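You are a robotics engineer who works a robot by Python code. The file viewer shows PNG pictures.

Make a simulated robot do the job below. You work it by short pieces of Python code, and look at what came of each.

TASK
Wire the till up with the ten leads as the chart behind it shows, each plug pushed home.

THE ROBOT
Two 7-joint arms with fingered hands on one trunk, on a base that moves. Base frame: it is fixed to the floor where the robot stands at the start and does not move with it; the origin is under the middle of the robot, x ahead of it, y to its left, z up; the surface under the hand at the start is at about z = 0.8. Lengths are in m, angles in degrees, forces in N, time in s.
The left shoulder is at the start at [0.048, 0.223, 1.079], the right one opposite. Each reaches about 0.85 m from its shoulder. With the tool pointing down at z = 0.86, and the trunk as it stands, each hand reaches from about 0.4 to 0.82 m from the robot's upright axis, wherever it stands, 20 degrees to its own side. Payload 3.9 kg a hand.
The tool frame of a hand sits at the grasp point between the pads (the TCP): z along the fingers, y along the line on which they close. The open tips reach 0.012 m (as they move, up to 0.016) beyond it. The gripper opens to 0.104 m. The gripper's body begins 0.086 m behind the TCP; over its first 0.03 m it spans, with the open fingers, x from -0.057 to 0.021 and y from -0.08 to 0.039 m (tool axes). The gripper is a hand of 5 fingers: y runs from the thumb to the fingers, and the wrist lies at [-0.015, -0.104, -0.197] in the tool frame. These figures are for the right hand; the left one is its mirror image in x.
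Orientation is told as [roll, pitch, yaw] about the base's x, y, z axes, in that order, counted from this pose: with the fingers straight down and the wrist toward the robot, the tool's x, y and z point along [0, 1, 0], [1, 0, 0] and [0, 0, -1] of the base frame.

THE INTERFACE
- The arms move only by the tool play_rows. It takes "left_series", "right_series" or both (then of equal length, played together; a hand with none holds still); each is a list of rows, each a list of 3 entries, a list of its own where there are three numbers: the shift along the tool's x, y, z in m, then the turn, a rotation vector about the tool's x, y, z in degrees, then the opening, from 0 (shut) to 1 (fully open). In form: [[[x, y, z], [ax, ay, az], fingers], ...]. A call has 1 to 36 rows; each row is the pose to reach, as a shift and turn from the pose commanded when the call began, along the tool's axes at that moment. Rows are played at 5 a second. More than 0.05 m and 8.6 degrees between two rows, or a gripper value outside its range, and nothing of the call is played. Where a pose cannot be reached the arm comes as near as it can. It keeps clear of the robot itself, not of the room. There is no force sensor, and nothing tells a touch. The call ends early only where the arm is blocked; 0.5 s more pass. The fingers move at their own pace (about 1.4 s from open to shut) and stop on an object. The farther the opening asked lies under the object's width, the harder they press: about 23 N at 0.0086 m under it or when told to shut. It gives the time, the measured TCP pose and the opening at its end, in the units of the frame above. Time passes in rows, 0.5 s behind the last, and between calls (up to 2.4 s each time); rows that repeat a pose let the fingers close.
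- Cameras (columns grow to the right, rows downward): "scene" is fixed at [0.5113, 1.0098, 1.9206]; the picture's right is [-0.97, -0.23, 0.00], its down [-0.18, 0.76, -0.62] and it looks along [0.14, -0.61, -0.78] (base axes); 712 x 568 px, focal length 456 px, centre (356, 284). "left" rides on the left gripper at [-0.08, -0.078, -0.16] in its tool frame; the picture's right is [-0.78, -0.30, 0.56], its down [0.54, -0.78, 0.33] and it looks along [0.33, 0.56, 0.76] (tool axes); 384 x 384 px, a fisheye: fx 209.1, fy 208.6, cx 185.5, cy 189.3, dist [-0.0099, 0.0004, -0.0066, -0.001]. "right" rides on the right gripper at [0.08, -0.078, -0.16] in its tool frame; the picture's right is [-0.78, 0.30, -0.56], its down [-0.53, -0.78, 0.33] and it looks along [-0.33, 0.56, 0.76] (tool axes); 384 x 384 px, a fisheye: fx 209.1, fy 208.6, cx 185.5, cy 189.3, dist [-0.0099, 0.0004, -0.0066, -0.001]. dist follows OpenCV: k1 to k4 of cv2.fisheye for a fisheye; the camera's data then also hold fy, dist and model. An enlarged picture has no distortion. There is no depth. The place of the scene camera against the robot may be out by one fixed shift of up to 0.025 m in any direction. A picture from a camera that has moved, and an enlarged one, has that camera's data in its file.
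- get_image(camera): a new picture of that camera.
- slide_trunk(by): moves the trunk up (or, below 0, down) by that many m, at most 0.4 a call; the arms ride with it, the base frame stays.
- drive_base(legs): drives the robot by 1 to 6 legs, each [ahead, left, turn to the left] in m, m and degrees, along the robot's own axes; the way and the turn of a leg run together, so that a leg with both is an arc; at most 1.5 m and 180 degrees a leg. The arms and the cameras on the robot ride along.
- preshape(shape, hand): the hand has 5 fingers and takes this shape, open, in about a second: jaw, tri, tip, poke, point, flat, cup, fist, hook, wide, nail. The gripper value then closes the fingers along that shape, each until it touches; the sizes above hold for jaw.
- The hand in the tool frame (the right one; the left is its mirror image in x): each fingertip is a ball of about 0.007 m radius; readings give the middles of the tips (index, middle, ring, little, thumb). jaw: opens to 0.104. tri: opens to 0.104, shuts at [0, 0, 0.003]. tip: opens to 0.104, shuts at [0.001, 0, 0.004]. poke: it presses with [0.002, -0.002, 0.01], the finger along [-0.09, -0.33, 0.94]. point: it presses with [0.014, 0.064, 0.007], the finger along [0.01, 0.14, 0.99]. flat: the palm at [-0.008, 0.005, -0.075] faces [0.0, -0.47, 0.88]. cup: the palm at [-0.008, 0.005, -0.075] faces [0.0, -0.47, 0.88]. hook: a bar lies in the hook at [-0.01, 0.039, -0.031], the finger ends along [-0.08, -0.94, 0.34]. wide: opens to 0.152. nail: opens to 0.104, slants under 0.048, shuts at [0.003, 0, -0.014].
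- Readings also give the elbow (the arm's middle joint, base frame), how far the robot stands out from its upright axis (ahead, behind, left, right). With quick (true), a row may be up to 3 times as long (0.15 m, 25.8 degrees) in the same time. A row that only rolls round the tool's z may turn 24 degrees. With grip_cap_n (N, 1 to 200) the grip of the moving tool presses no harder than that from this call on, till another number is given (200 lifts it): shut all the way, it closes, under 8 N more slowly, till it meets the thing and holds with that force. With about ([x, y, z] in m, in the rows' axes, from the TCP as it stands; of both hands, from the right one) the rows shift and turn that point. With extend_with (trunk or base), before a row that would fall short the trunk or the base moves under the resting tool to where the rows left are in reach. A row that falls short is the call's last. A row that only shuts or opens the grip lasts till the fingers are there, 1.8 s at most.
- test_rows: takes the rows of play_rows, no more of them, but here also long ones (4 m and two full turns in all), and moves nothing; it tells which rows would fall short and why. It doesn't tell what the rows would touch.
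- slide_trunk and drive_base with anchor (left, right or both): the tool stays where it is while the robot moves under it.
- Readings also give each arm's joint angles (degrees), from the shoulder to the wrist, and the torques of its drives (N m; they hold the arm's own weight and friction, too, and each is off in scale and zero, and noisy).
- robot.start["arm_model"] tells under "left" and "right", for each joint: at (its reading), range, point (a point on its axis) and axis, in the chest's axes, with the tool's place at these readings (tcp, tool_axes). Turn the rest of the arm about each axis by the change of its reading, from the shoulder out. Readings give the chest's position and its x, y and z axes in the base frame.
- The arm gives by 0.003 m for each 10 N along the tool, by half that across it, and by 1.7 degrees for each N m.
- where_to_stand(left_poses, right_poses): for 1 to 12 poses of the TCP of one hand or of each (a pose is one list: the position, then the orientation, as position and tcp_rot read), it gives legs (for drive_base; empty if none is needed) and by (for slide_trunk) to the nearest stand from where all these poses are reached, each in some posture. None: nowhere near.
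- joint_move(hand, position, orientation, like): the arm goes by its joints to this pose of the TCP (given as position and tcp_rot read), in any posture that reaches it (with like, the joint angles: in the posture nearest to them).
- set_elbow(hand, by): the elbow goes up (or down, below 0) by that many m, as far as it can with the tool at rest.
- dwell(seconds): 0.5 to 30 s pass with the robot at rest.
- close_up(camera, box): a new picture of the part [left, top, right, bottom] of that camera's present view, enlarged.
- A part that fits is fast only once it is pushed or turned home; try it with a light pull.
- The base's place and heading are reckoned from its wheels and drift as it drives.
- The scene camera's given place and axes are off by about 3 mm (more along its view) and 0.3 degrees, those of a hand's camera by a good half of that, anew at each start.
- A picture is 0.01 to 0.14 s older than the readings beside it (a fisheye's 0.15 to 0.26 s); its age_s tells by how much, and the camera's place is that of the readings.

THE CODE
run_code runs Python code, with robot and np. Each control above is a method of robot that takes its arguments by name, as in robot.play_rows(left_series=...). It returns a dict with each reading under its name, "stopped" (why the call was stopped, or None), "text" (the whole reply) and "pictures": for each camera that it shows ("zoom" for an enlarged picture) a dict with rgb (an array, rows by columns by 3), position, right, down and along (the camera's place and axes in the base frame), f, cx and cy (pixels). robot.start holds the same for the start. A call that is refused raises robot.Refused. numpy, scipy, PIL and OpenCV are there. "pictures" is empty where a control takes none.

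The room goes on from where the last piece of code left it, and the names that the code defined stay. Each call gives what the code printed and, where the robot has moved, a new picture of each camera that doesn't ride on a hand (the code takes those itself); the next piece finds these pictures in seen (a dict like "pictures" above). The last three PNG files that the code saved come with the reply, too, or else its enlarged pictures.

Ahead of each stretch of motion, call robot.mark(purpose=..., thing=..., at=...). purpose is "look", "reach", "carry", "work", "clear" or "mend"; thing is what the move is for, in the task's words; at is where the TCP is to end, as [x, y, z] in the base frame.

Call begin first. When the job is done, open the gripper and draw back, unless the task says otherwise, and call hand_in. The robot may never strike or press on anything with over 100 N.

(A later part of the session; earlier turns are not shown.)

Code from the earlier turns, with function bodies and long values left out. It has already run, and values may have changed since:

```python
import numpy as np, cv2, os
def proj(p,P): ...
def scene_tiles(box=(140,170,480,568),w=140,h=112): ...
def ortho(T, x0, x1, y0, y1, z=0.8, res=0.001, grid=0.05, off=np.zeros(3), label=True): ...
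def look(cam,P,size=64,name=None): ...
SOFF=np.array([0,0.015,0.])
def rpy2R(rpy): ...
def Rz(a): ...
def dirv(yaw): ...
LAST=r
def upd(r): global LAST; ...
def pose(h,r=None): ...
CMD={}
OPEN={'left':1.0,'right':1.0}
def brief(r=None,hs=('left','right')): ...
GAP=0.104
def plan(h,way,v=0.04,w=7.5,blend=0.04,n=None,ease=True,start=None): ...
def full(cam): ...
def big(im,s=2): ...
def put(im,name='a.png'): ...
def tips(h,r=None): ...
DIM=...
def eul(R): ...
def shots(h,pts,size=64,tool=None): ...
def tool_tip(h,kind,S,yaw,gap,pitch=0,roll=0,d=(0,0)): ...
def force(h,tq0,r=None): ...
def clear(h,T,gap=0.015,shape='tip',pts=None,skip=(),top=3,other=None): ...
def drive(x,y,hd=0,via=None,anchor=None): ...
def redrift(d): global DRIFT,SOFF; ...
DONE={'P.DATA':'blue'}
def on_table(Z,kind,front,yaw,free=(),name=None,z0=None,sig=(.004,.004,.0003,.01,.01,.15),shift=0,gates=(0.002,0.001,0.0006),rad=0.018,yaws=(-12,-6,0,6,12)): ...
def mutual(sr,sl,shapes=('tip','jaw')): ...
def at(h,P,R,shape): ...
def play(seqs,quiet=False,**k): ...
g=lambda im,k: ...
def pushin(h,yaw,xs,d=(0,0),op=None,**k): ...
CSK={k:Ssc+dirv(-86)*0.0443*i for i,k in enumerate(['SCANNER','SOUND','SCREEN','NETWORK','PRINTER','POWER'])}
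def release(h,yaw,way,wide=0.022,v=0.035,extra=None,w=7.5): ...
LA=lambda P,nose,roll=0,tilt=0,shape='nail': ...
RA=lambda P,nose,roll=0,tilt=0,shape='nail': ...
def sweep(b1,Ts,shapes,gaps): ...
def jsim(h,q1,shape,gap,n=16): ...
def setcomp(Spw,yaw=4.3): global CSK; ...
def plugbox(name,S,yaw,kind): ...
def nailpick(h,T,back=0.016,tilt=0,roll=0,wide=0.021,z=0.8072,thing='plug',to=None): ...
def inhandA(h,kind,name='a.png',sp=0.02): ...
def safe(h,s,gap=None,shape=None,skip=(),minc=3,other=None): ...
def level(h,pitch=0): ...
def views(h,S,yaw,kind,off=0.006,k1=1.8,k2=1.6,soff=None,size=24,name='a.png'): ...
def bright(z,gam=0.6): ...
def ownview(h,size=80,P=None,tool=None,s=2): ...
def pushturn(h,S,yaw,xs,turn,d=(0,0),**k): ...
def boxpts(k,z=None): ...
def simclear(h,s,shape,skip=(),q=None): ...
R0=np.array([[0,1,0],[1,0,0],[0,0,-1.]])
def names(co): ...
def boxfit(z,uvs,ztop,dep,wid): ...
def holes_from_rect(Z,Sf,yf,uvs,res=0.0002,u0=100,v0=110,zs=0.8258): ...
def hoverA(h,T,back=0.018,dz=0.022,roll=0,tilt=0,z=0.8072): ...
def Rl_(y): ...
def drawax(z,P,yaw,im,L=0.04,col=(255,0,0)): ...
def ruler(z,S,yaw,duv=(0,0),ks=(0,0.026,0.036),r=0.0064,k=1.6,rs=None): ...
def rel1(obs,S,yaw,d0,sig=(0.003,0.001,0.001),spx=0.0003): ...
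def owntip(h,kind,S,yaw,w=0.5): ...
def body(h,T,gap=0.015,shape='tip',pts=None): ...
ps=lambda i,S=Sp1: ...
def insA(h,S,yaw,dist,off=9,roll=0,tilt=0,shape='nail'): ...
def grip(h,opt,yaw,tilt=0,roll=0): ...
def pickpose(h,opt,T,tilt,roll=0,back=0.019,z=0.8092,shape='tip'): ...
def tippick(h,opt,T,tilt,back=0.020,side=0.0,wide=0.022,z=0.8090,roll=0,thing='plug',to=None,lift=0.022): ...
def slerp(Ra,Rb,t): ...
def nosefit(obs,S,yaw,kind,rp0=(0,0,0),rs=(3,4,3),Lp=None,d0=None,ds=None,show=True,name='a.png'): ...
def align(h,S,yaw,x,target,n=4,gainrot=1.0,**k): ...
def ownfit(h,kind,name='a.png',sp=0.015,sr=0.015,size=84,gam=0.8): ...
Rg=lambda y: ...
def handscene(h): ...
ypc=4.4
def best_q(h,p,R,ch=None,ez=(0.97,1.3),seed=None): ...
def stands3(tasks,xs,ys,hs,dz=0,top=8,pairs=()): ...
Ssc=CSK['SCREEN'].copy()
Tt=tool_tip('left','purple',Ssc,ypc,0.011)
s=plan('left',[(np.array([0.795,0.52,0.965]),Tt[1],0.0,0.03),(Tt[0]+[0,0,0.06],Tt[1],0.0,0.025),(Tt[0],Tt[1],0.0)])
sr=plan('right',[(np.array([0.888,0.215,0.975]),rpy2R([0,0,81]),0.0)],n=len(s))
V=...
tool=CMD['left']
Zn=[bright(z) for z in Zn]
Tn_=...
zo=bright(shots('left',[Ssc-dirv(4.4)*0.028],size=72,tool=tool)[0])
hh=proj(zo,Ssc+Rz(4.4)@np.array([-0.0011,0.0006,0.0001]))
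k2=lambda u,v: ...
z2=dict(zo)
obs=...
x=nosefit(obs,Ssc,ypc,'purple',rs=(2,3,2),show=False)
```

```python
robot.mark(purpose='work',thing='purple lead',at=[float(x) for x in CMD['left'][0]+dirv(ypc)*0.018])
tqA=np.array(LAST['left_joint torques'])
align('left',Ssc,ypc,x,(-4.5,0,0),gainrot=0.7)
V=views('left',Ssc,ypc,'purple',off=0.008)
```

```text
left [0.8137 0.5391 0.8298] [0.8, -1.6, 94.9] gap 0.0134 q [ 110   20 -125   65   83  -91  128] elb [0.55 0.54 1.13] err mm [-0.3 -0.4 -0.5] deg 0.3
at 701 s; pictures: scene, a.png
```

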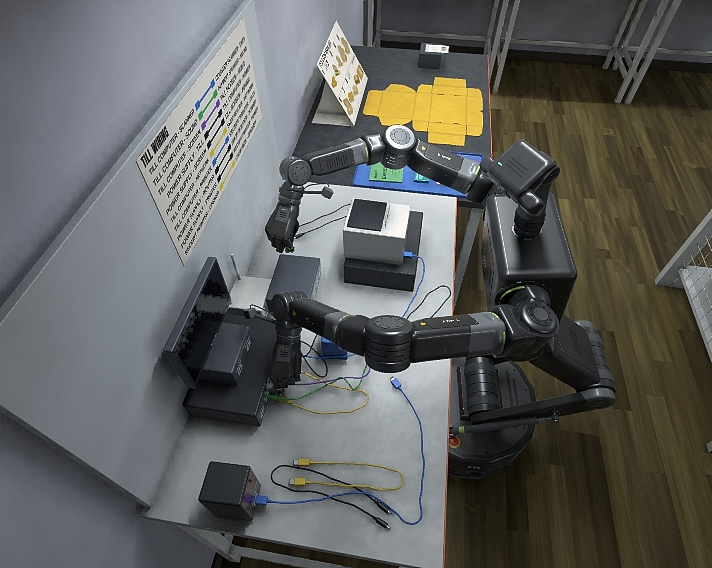

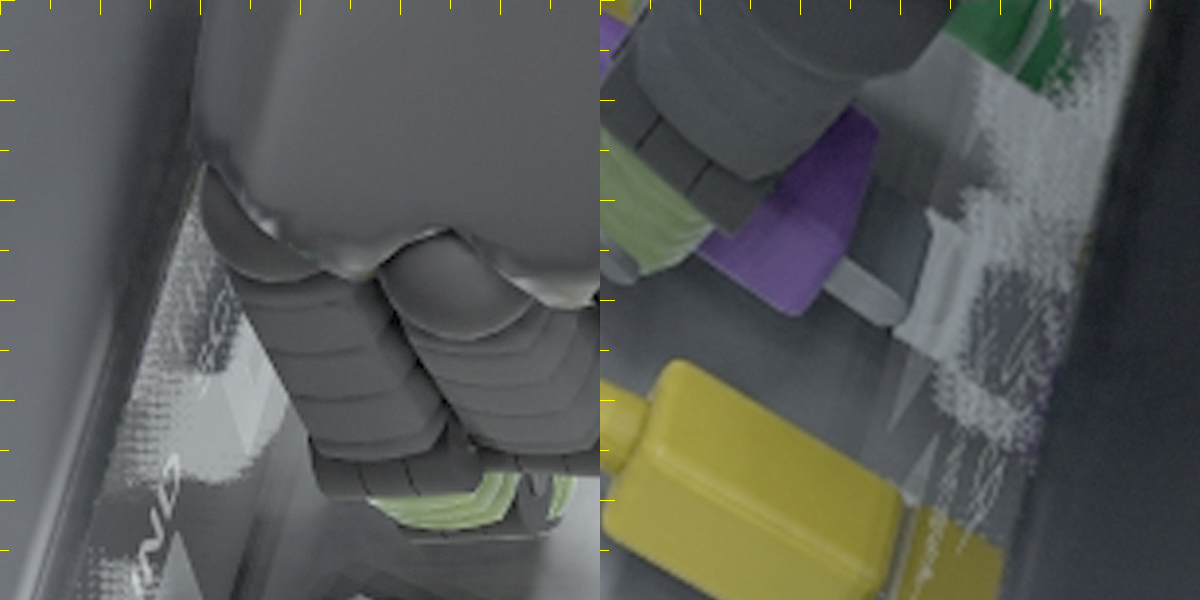

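```python
x=nosefit([(V[1],(350,293.5),[((1,1,1),(327,213)),((1,-1,1),(300,296)),((0,-1,1),(244,257)),((1,-1,-1),(281,327)),((0,-1,-1),(223,289))])],Ssc,ypc,'purple',rs=(2,2,2),d0=(-0.0045,0,0),ds=(2,0.6,0.6),show=False)
if abs(x[1])<1 and abs(x[2])<1:
    pAl=CMD['left'][0]+Rz(ypc)@np.array([0,-x[1],-x[2]])*0.001; RAl=CMD['left'][1]; xAl=x.copy()
    pushin('left',ypc,[0.002,0.004,0.006],d=(-x[1]*0.001,-x[2]*0.001))
    pushturn('left',Ssc,ypc,[0.0025,0.005,0.007],2.5)
    print('total',np.round(Rz(ypc).T@force('left',tqA),1))
    V=views('left',Ssc,ypc,'purple',off=0.008)
```

```text
prism front (in,left,up) mm [-5.2 -0.2 -0.3] rpy [-0.9  0.6 -1.4] +- [0.2 0.5 0.4 1.5 1.3 0.9] dims [6.8 6.9 2.3] rms px 0.7
force [ 3.7 -0.2 -0.8] moved mm [4.2 1.2 1. ] lag mm [-2.2  0.6  0.2] tips [-0.0002, 0.015, 0.0042] [0.0006, -0.014, 0.0018]
force [ 7.1 -2.6 -1. ] moved mm [ 3.8  0.3 -0.1] lag mm [-5.3  2.2  0.1] tips [-0.0002, 0.015, 0.0042] [0.0031, -0.0132, 0.0018]
total [10.7 -2.2 -1.7]
at 707 s; pictures: scene, a.png
```

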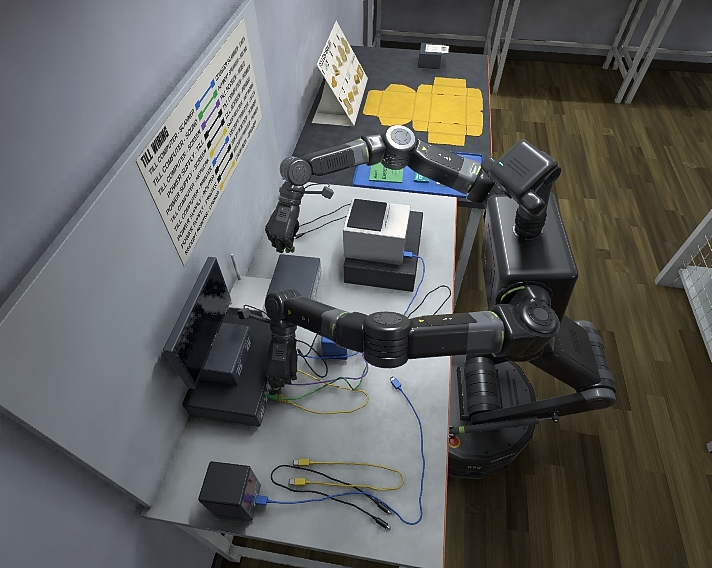

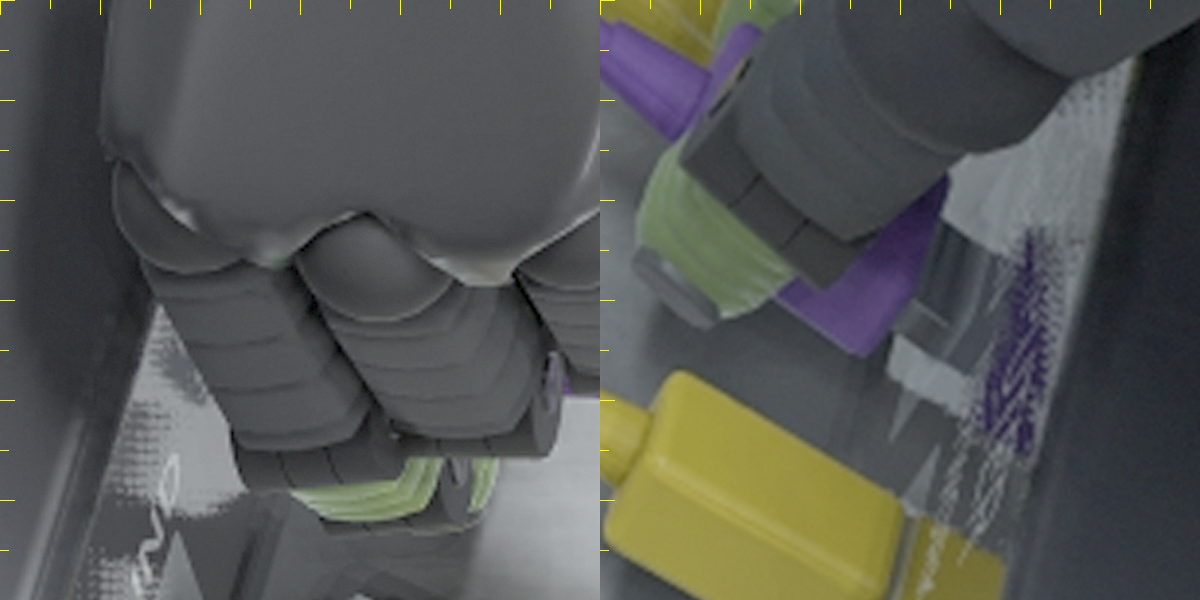

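```python
pushturn('left',Ssc,ypc,[0.002,0.004,0.0055],2.5,d=(-0.0012,0))
print('total',np.round(Rz(ypc).T@force('left',tqA),1))
V=views('left',Ssc,ypc,'purple',off=0.008)
```

```text
force [5.4 2.5 0.8] moved mm [ 4.4 -3.7 -1.1] lag mm [-6.3  0.9 -1. ] tips [0.0, 0.0166, 0.0032] [-0.0002, -0.0145, 0.0018]
total [16.2  0.5 -0.7]
at 711 s; pictures: scene, a.png
```

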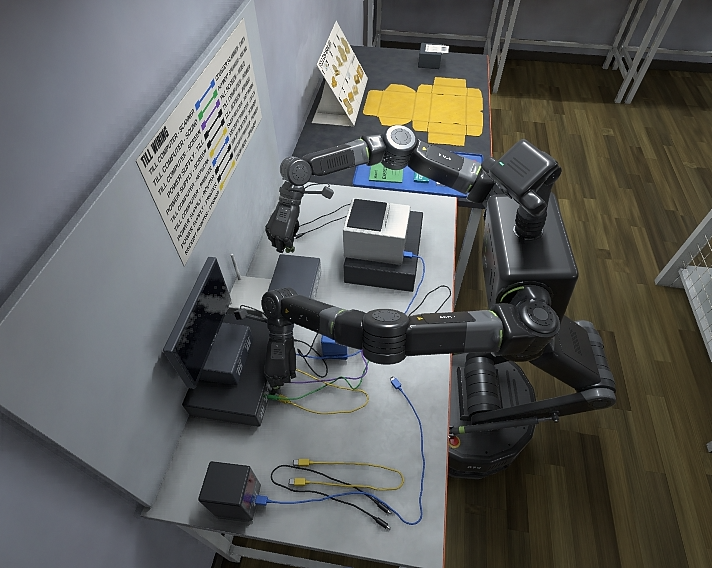

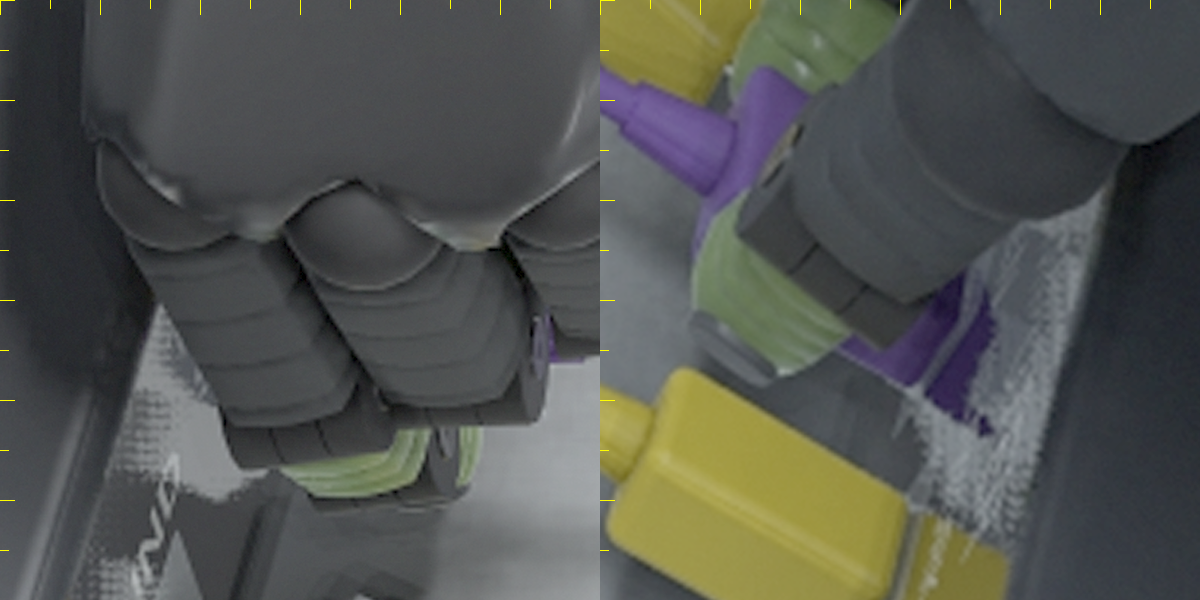

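```python
robot.mark(purpose='clear',thing='purple lead',at=[0.72,0.53,0.96])
s=release('left',ypc,[(np.array([0.795,0.54,0.93]),Rl_(95),0.026/GAP,0.02),(np.array([0.72,0.54,0.965]),Rl_(70),0.026/GAP)],wide=0.0245)
if safe('left',s,minc=0):
    play({'left':s})
    V2=views('left',Ssc,ypc,'purple',off=0.010,name='a.png')
    put(g(big(full('left')['rgb'],2),1.2),'b.png')
    zr=shots('right',[np.array([0.68,0.38,0.82])],size=170,tool=pose('right'))[0]; put(big(g(zr['rgb'],1.1),2),'c.png')
```

```text
left 11 rows; clear (2.7, 'pl_net', 'thumb', 1) q [ 133.   42. -122.  103.   80.  -93.  114.] OK
left [0.7207 0.5405 0.9644] [-0.2, -0.2, 69.7] gap 0.0276 q [ 134   42 -122  104   80  -93  115] elb [0.43 0.63 1.22] err mm [ 0.7  0.5 -0.6] deg 0.4
at 718 s; pictures: scene, a.png, b.png, c.png
```

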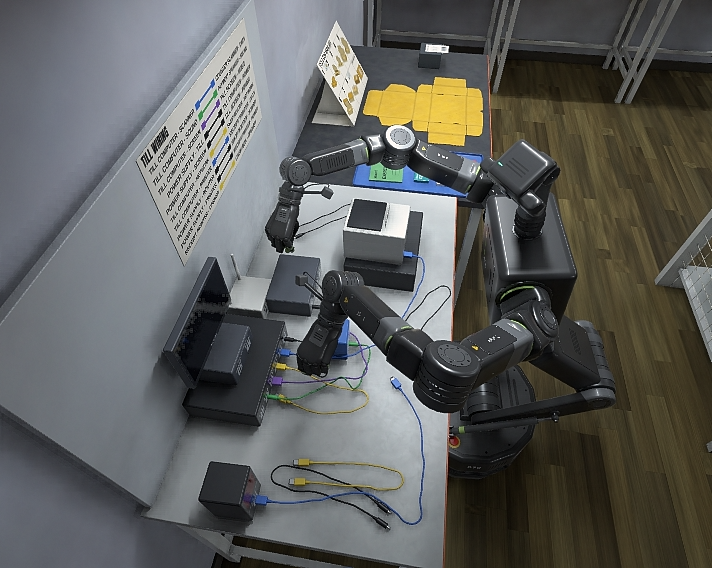

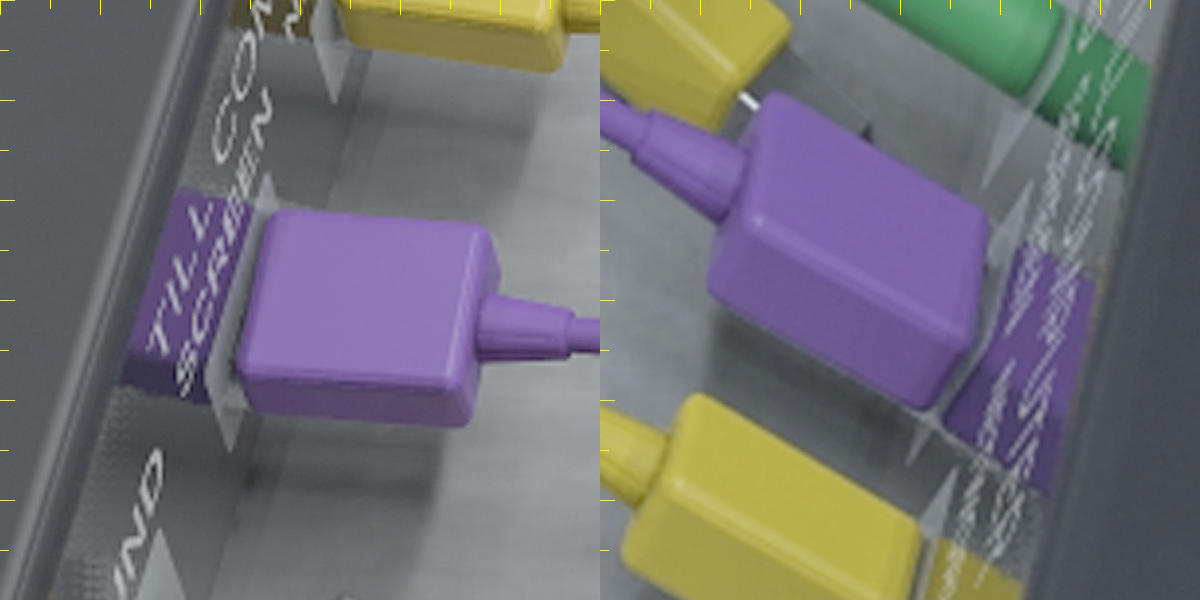

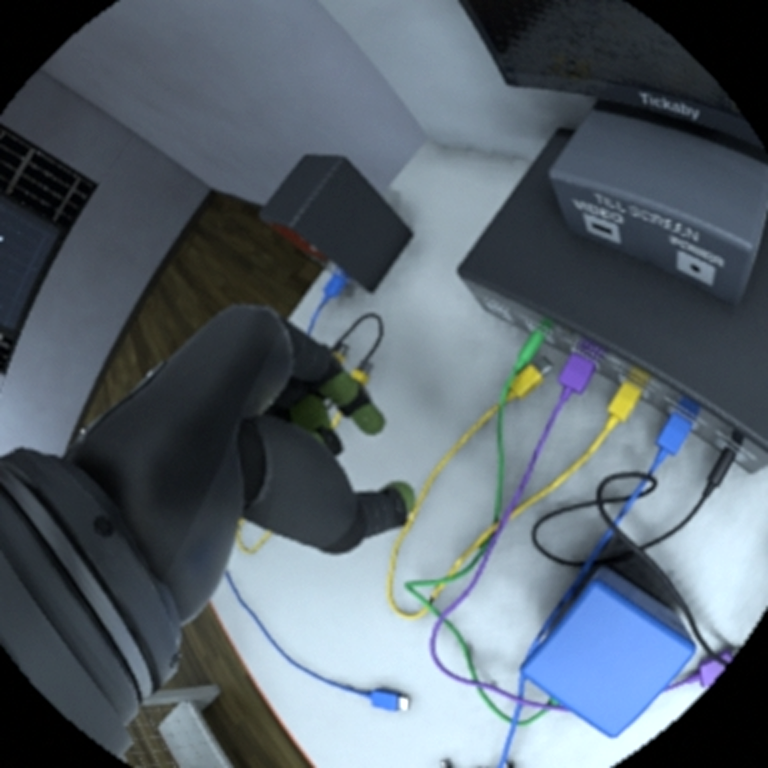

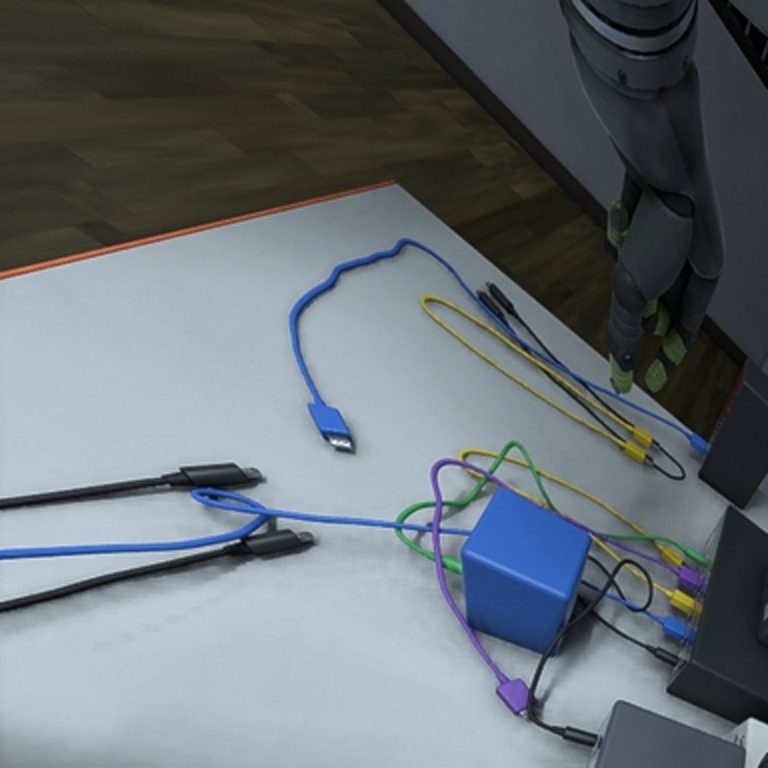

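```python
def neckpress(h,S,yaw,R,lat=0.0,dist=0.0345,z=0.0005,wide=0.018,push=(0.003,0.006,0.009,0.0115),via=None,straight=None):
    Q=Rz(yaw); Tn=at(h,S+Q@np.array([-dist,lat,z]),R,'tip')
    s=plan(h,(via or [])+[(Tn[0]+Q@np.array([-0.004,0,0.045]),R,wide/GAP,0.02),(Tn[0],R,wide/GAP)])
    if not safe(h,s,minc=0): return False
    play({h:s+[(Tn[0],R,0.004/GAP)]},quiet=True,grip_cap_n=200)
    print('closed',[np.round(Q.T@(t-S)*1000,1) for t in tips(h)[[0,4]]])
    pushin(h,yaw,list(push),d=((-lat if straight is None else straight),0)); print([np.round(Q.T@(t-S)*1000,1) for t in tips(h)[[0,4]]]); return True
robot.mark(purpose='work',thing='purple lead',at=[float(x) for x in Ssc-dirv(ypc)*0.031])
if neckpress('left',Ssc,ypc,grip('left','A',ypc+2,3),lat=-0.001,straight=0.002):
    V=views('left',Ssc,ypc,'purple',off=0.010)
```

```text
left 7 rows; clear (6.2, 'pl_net', 'thumb', 6) q [ 110.   22. -124.   68.   82.  -89.  132.] OK
closed [array([-34.3,   7.7,  -0. ]), array([-34.6,  -8.5,   0.8])]
force [18.   0.2 -2.7] moved mm [3.7 3.1 0.7] lag mm [-7.7  1.5 -0.1] tips [-0.0004, 0.0099, 0.004] [0.003, -0.0075, 0.0028]
[array([-31.2,  12.4,  -0. ]), array([-34. ,  -5.1,   0.9])]
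at 724 s; pictures: scene, a.png
```

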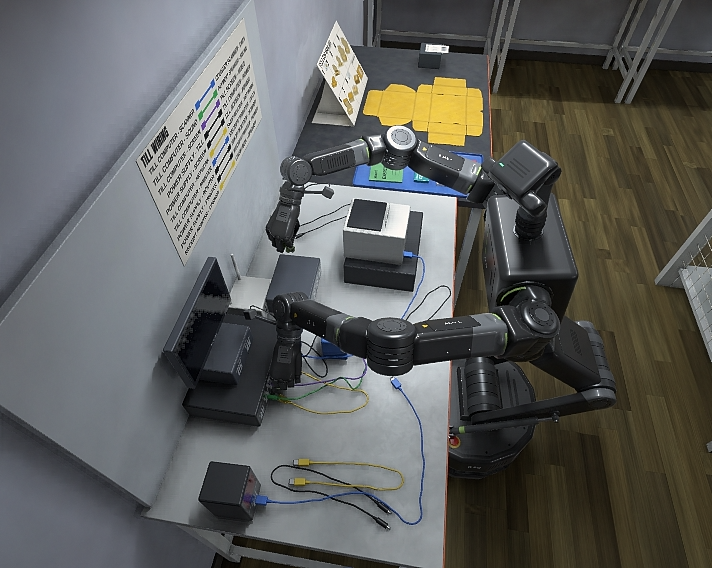

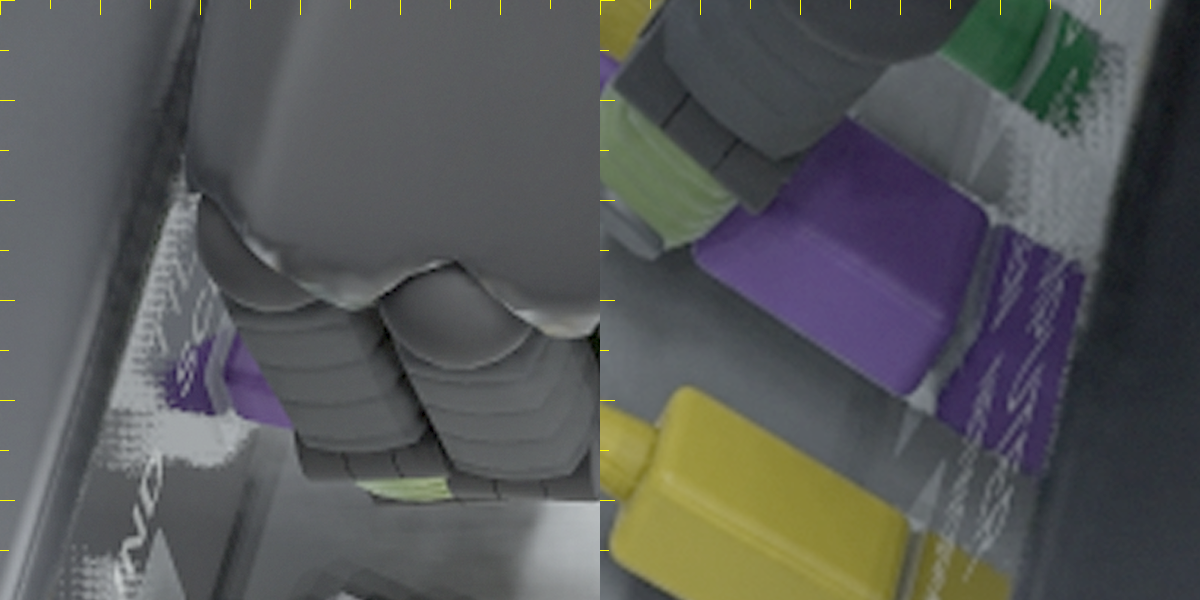

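```python
pushturn('left',Ssc,ypc,[0.0005,0.001,0.0015],1.5,d=(-0.0006,0))
print([np.round(Rz(ypc).T@(t-Ssc)*1000,1) for t in tips('left')[[0,4]]])
V=views('left',Ssc,ypc,'purple',off=0.010)
```

```text
force [ 4.4  0.1 -1.5] moved mm [ 1.2 -2.2 -0.2] lag mm [-7.9  0.7 -0.3] tips [-0.0011, 0.0115, 0.0053] [0.003, -0.0075, 0.0028]
[array([-29.6,  11.8,  -1.5]), array([-32.5,  -7.4,   0.8])]
at 729 s; pictures: scene, a.png
```

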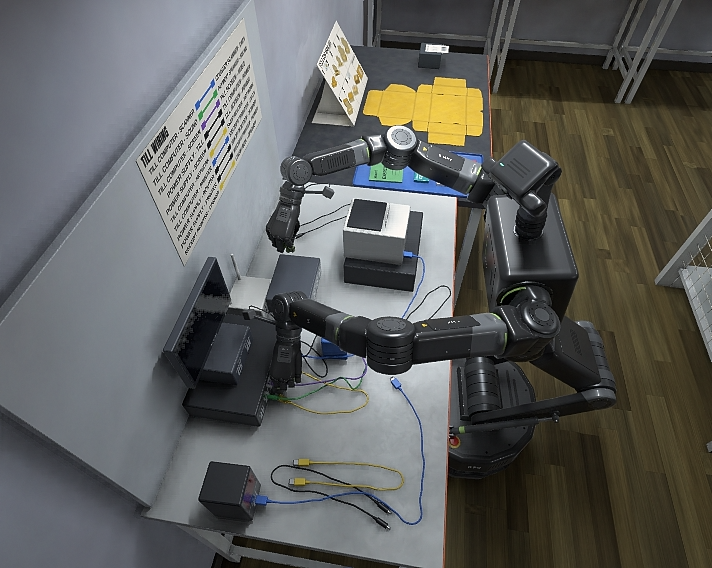

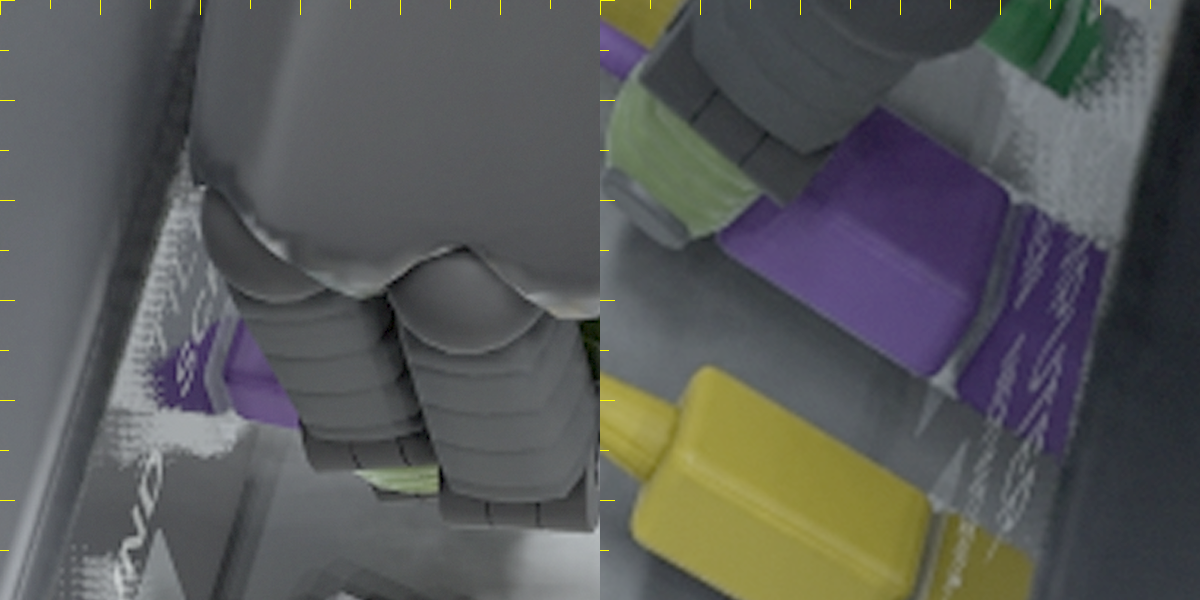

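```python
pushin('left',ypc,[0.0003,0.0005],d=(-0.0008,0))
robot.mark(purpose='clear',thing='purple lead',at=[0.72,0.53,0.96])
s=release('left',ypc,[(np.array([0.79,0.54,0.93]),Rl_(95),0.022/GAP,0.02),(np.array([0.72,0.54,0.965]),Rl_(70),0.026/GAP)],wide=0.018)
if safe('left',s,minc=0):
    play({'left':s})
    V2=views('left',Ssc,ypc,'purple',off=0.010,name='a.png')
    Tn=scene_tiles(); put(g(ortho(Tn,0.36,1.08,-0.30,0.92,z=0.808,res=0.001,off=SOFF),1.25),'b.png')
```

```text
force [ 0.4 -0.7  0.3] moved mm [ 0.1 -0.5 -0.1] lag mm [-8.4  1.  -0.4] tips [-0.0011, 0.0115, 0.0053] [0.003, -0.0075, 0.0028]
left 11 rows; clear (6.4, 'pl_sound', 'index', 1) q [ 133.   42. -122.  102.   80.  -93.  114.] OK
left [0.7189 0.5399 0.9643] [-0.4, 0.0, 70.0] gap 0.0236 q [ 134   42 -122  104   80  -93  115] elb [0.43 0.63 1.22] err mm [-1.1 -0.1 -0.7] deg 0.4
at 740 s; pictures: scene, a.png, b.png
```

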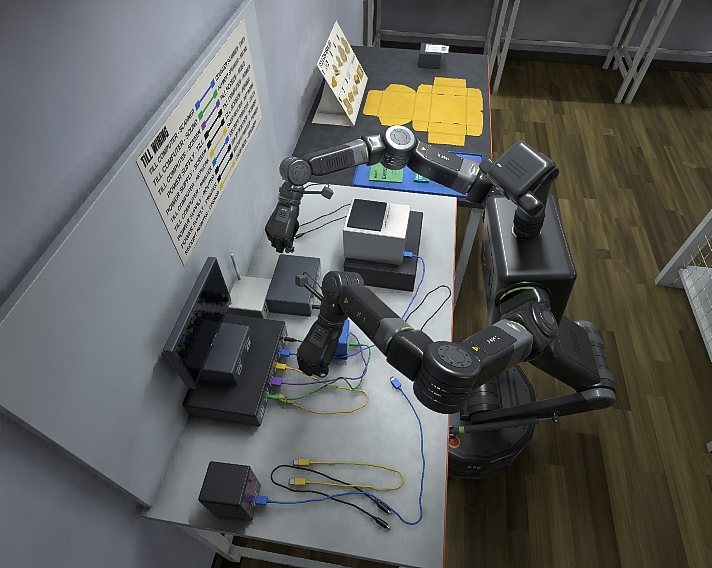

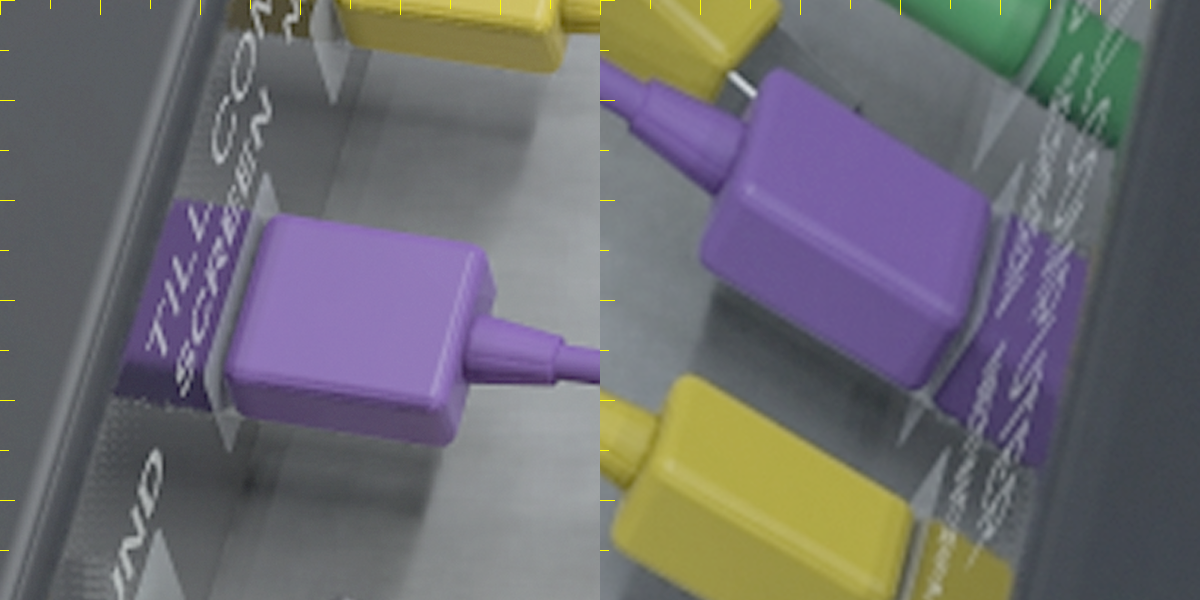

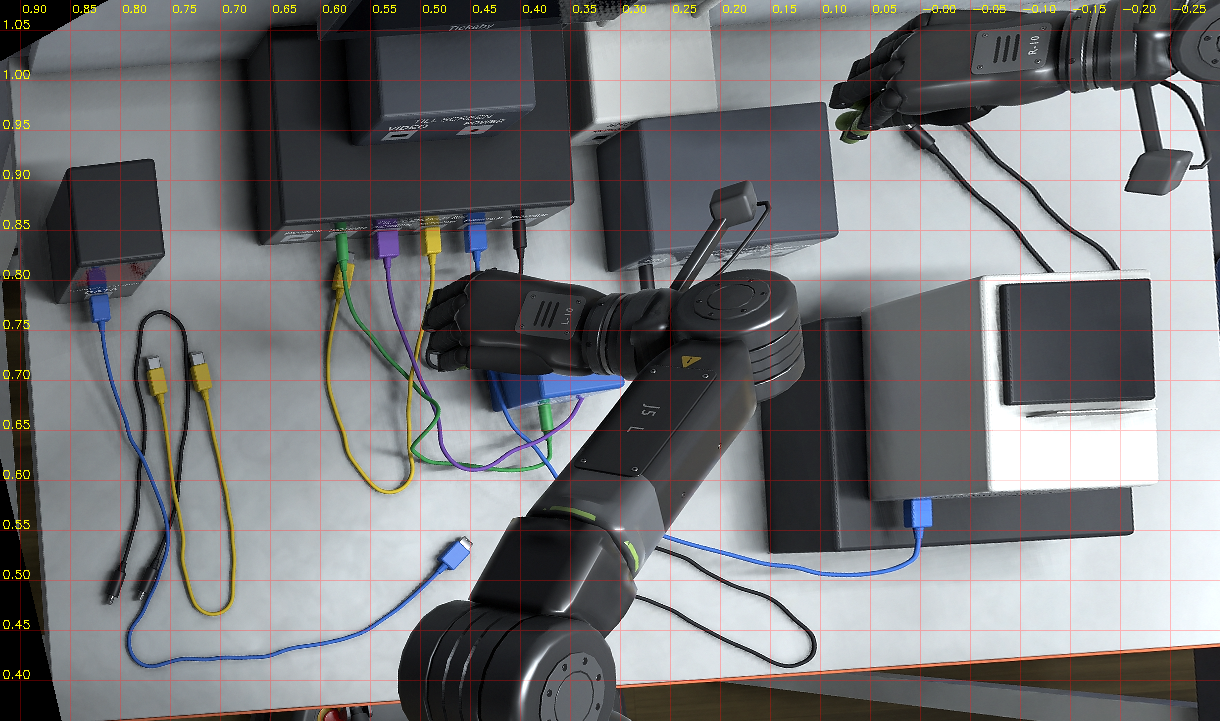

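```python
DONE['PC.SCREEN']='purple'; plugbox('pcscr',Ssc,ypc,'purple')
zs_=look('scene',np.array([0.66,0.76,0.81])-SOFF,90); zs2=dict(zs_); zs2['position']=np.array(zs_['position'])+SOFF
put(g(ortho([zs2],0.60,0.80,0.66,0.86,z=0.806,res=0.00025,grid=0.02),1.3),'a.png')
zs_=look('scene',np.array([0.53,0.77,0.81])-SOFF,90); zs3=dict(zs_); zs3['position']=np.array(zs_['position'])+SOFF
put(g(ortho([zs3],0.44,0.64,0.67,0.87,z=0.806,res=0.00025,grid=0.02),1.3),'b.png')
```

```text
at 743 s; pictures: a.png, b.png
```

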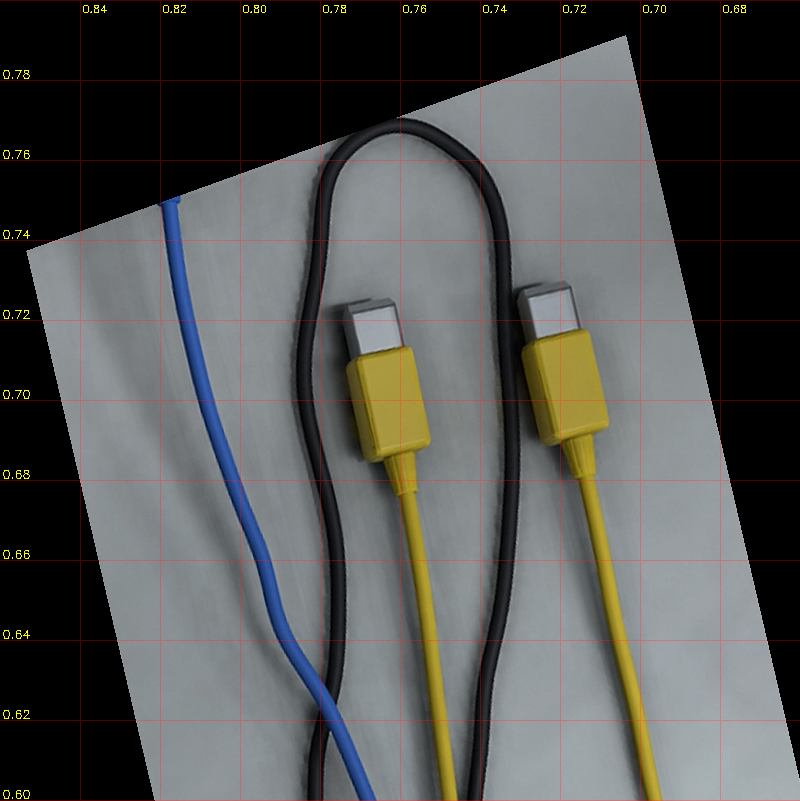

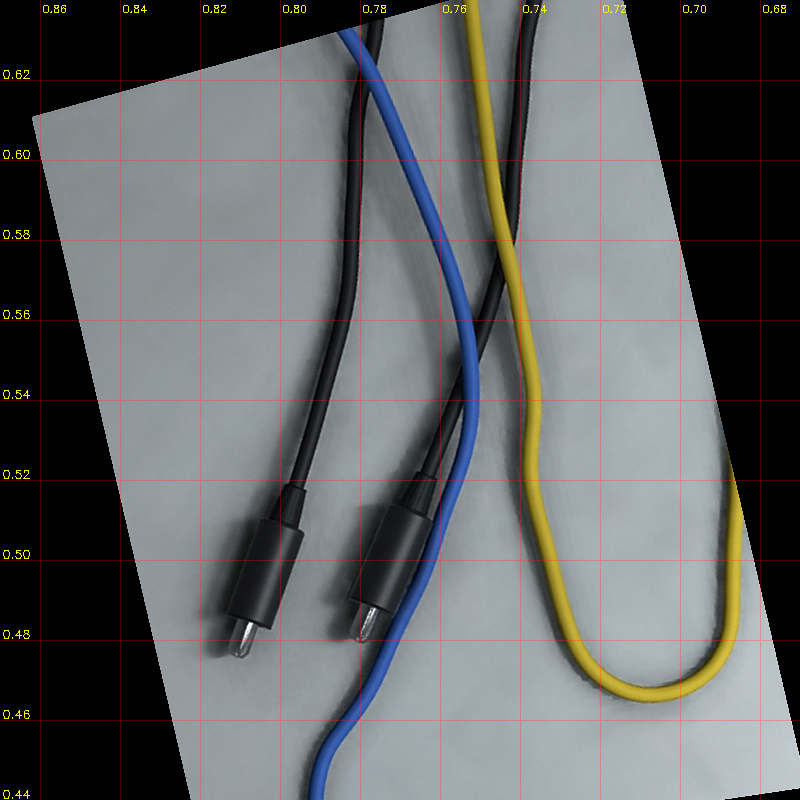

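```python
TYb=(np.array([0.7125,0.7665,0.8087]),Rz(8))
Tg=pickpose('left','A',TYb,0,back=0.016)
robot.mark(purpose='reach',thing='yellow lead',at=[float(v) for v in Tg[0]])
s=plan('left',[(Tg[0]+[0,-0.01,0.085],Tg[1],0.022/GAP,0.03),(Tg[0]+[0,0,0.028],Tg[1],0.022/GAP)])
if safe('left',s):
    play({'left':s})
    Zs=shots('left',[TYb[0]-dirv(8)*0.008],size=100,tool=CMD['left'])
    TYb2=on_table(Zs,'yellow',TYb[0][:2],8,name='a.png',z0=0.8025,rad=0.014)
    print(TYb2[0]-TYb[0])
```

```text
left 10 rows; clear (29.7, 'table', 'index', 9) q [ 120.   54. -133.   80.   73.  -82.  115.] OK
left [0.6958 0.7652 0.8401] [0.0, 0.0, 98.0] gap 0.0221 q [ 114   56 -122   79   67  -87  114] elb [0.4  0.69 1.12] err mm [-0.4  1.  -0.6] deg 0.0
yellow front [0.7124 0.764  0.8088] rpy [-0.4  0.1 12.7] (202, 0.11, array([], dtype=float64)) {}
[-0.0001 -0.0025  0.0001]
at 747 s; pictures: scene, a.png
```

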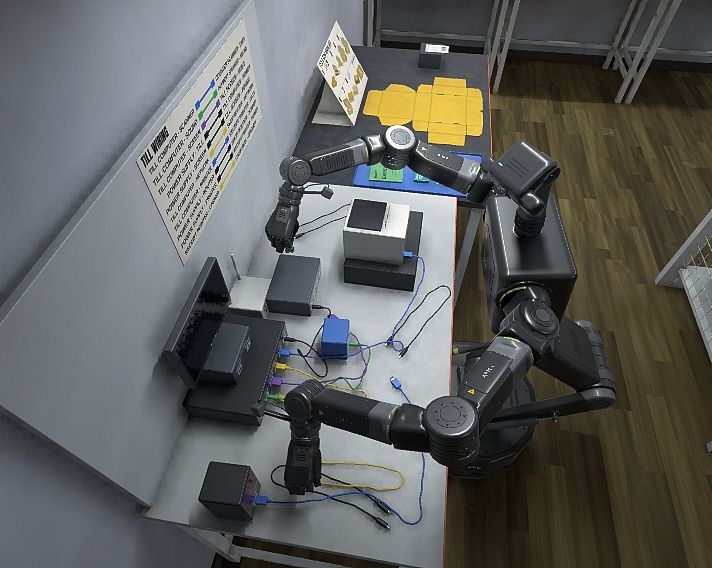

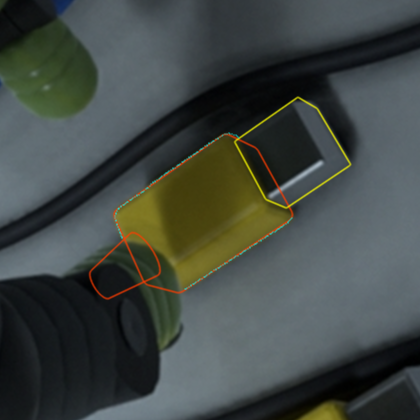

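```python
tippick('left','A',TYb2,0,back=0.017,side=-0.002,wide=0.021,thing='yellow lead',to=[0.69,0.67,0.81])
p,R=CMD['left']
s=plan('left',[(p+[0,-0.005,0.025],R,0.0,0.015),(p+[0.005,-0.085,0.025],Rz(-12)@R,0.0,0.015),(p+[0.005,-0.09,-0.003],Rz(-12)@R,0.0)])
if safe('left',s,gap=0.01):
    play({'left':s})
    zs_=look('scene',np.array([0.61,0.70,0.81])-SOFF,170); put(g(zs_['rgb'],1.3),'b.png')
    put(g(big(full('left')['rgb'],2),1.2),'a.png')
```

```text
down: force [ 0.2  0.2 -3.6] tips z [0.809  0.8106] lag [-1.   1.1  0.3]
gap 0.0088 [-0.0011, 0.0116, 0.0035] [-0.0004, -0.0121, 0.0018]
left 6 rows; clear (20.5, 'table', 'index', 5) q [ 113.   53. -120.   93.   66.  -91.  123.] OK
left [0.6998 0.6686 0.8308] [-0.1, 0.0, 90.5] gap 0.0088 q [ 114   53 -121   94   67  -90  123] elb [0.42 0.68 1.12] err mm [-1.   0.4 -0.7] deg 0.2
at 757 s; pictures: scene, b.png, a.png
```

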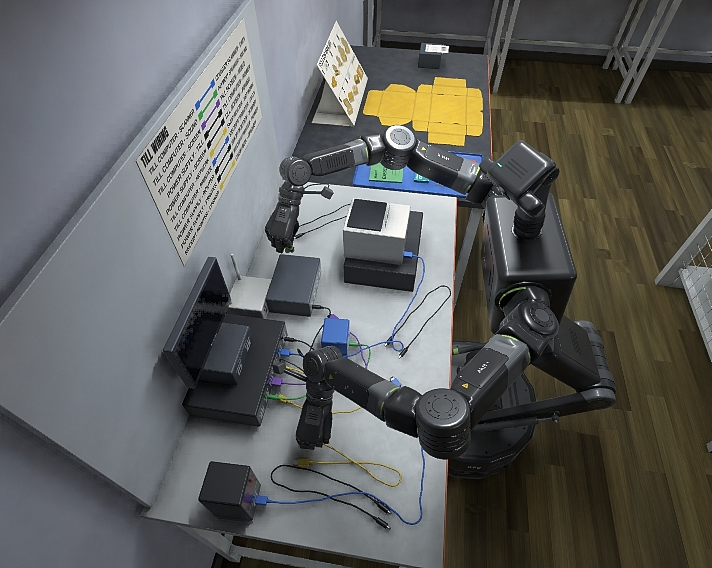

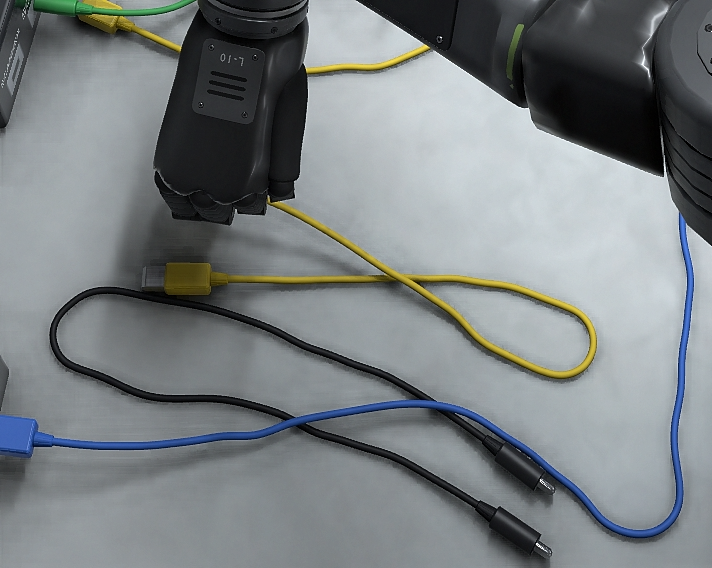

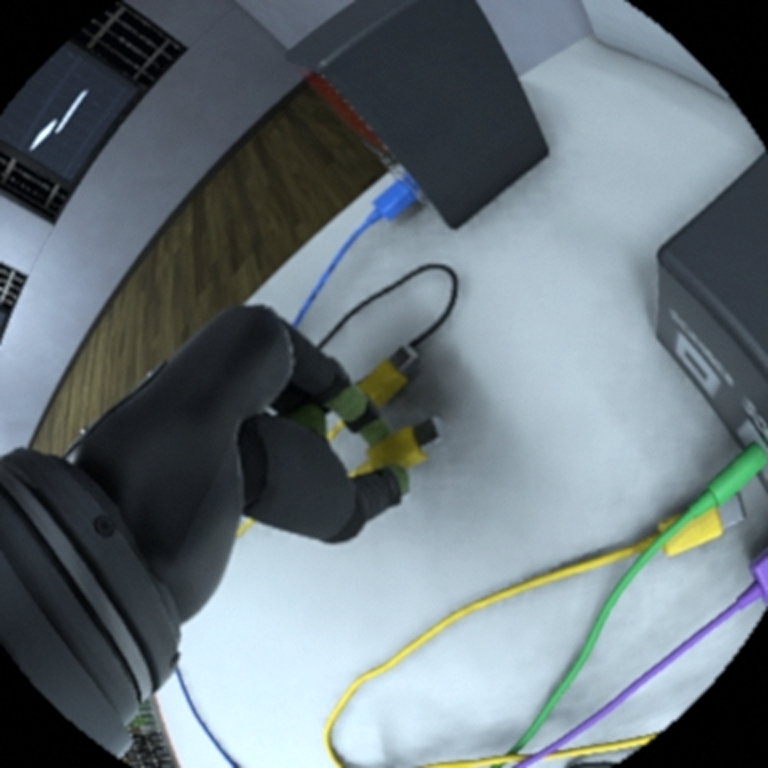

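```python
p,R=CMD['left']
play({'left':[(p+[0,0,-0.009],R,0.0),(p+[0,0,-0.016],R,0.0),(p+[0,0,-0.018],R,0.0),(p+[0,0,-0.018],R,0.024/GAP)]},quiet=True)
robot.mark(purpose='clear',thing='yellow lead',at=[float(v) for v in p+[-0.03,0.02,0.09]])
s=plan('left',[(p+[0,0,0.03],R,0.024/GAP,0.02),(np.array([0.63,0.70,0.92]),Rl_(45),0.024/GAP)])
play({'left':s})
TB1=(np.array([0.485,0.8075,0.809]),Rz(162))
Hp=hoverA('left',TB1,dz=0,roll=-4); Hq=(np.array([0.30,0.90,0.90]),Hp[1]); Hr=(np.array([0.32,0.88,1.2]),Rl_(-60))
qs=np.array([98,54,-100,72,121,-51,-60.])
stands3([('left',Hp,'nail',qs),('left',Hq,'nail',qs),('left',Hr,'nail',qs)],[0.0,0.1,0.17,0.24],[0.17,0.25,0.33,0.42],[0,10],top=10)
```

```text
left [0.6301 0.7014 0.919 ] [-0.1, -0.1, 45.0] gap 0.023 q [ 130   84 -117  114   62  -78   68] elb [0.25 0.72 1.1 ] err mm [ 0.1  1.4 -1. ] deg 0.1
9 [ 0.    0.42 10.  ] [20. 16.  9.] [162. 298. 392.] q7 [-118. -111.  -47.]
9 [0.1  0.42 0.  ] [32. 21.  9.] [165. 292. 292.] q7 [-104. -123.  -56.]
5 [0.17 0.42 0.  ] [35. 20.  5.] [167. 254. 254.] q7 [-102. -129.  -59.]
3 [0.1  0.33 0.  ] [25. 16.  3.] [167. 296. 296.] q7 [-122. -140.  -78.]
3 [ 0.24  0.42 10.  ] [37. 21.  3.] [168. 240. 240.] q7 [-101. -134.  -61.]
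at 764 s; pictures: scene
```

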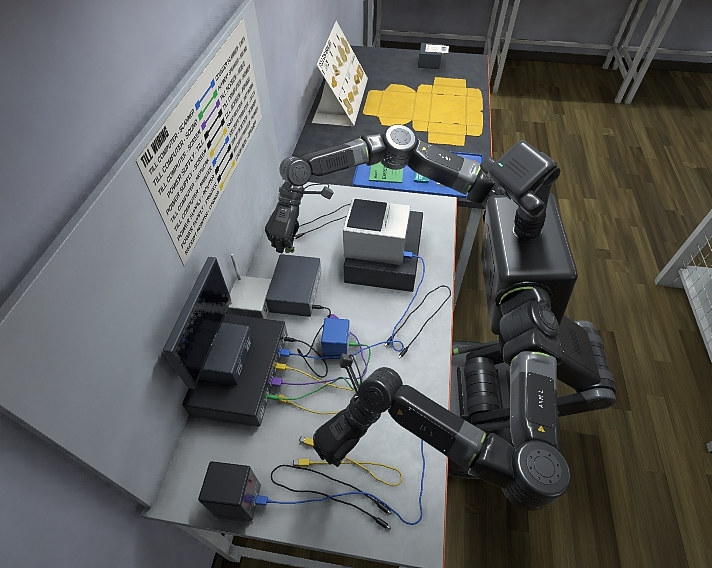

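```python
b1=(0.17,0.40,5)
sweep(b1,{'left':CMD['left'],'right':CMD['right']},{'left':'tip','right':'tip'},{'left':0.023,'right':0})
robot.mark(purpose='reach',thing='black lead',at=[float(v) for v in Hp[0]])
drive(*b1); r=upd(robot.preshape(shape='nail',hand='left')); OPEN['left']=1.0; brief()
H=hoverA('left',TB1,dz=0.03,roll=-4)
s=plan('left',[(np.array([0.55,0.85,0.92]),Rl_(-35),0.4,0.03),(H[0]+[0,0,0.035],H[1],0.02/GAP,0.015),(H[0],H[1],0.02/GAP)],w=8.4)
if safe('left',s):
    play({'left':s})
    Zs=shots('left',[TB1[0]-dirv(162)*0.008+[0,-0.01,0]],size=110,tool=CMD['left'])
    Zs=[bright(z) if z['rgb'].mean()<90 else z for z in Zs]
    TB1b=on_table(Zs,'black',TB1[0][:2],162,name='a.png',z0=0.8025,rad=0.014)
    put(big(Zs[0]['rgb'],2),'b.png'); print(TB1b[0]-TB1[0])
```

```text
sweep left (109.0, 'table', 'index')
sweep right (93.0, 'psu', 'index')
base [0.1636, 0.3972, 4.9] None
left [0.5916 0.9    0.9202] [-0.1, 0.1, 40.5] gap 0.1039 q [ 130   84 -117  114   62  -78   68] elb [0.22 0.95 1.1 ] err mm [ 0.6 -1.7  1.4] deg 0.2
right [0.8104 0.3955 0.974 ] [-0.1, 0.2, 76.5] gap 0.0003 q [ 114   18 -105   53  132  -64  -45] elb [0.54 0.12 1.16] err mm [ 0.4  0.6 -2.3] deg 0.1
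left 21 rows; clear (29.6, 'table', 'thumb', 20) q [ 118.   75. -126.   94.  135.  -82. -106.] OK
left [0.5044 0.7977 0.8242] [0.1, -3.8, -108.1] gap 0.0203 q [ 116   76 -122   94  134  -82 -105] elb [0.27 0.95 1.09] err mm [ 0.1 -1.4  1.6] deg 0.2
black front [0.4818 0.8091 0.8089] rpy [  0.    0.1 160.9] (139, 0.11, array([], dtype=float64)) {}
[-0.0032  0.0016 -0.0001]
at 774 s; pictures: scene, a.png, b.png
```

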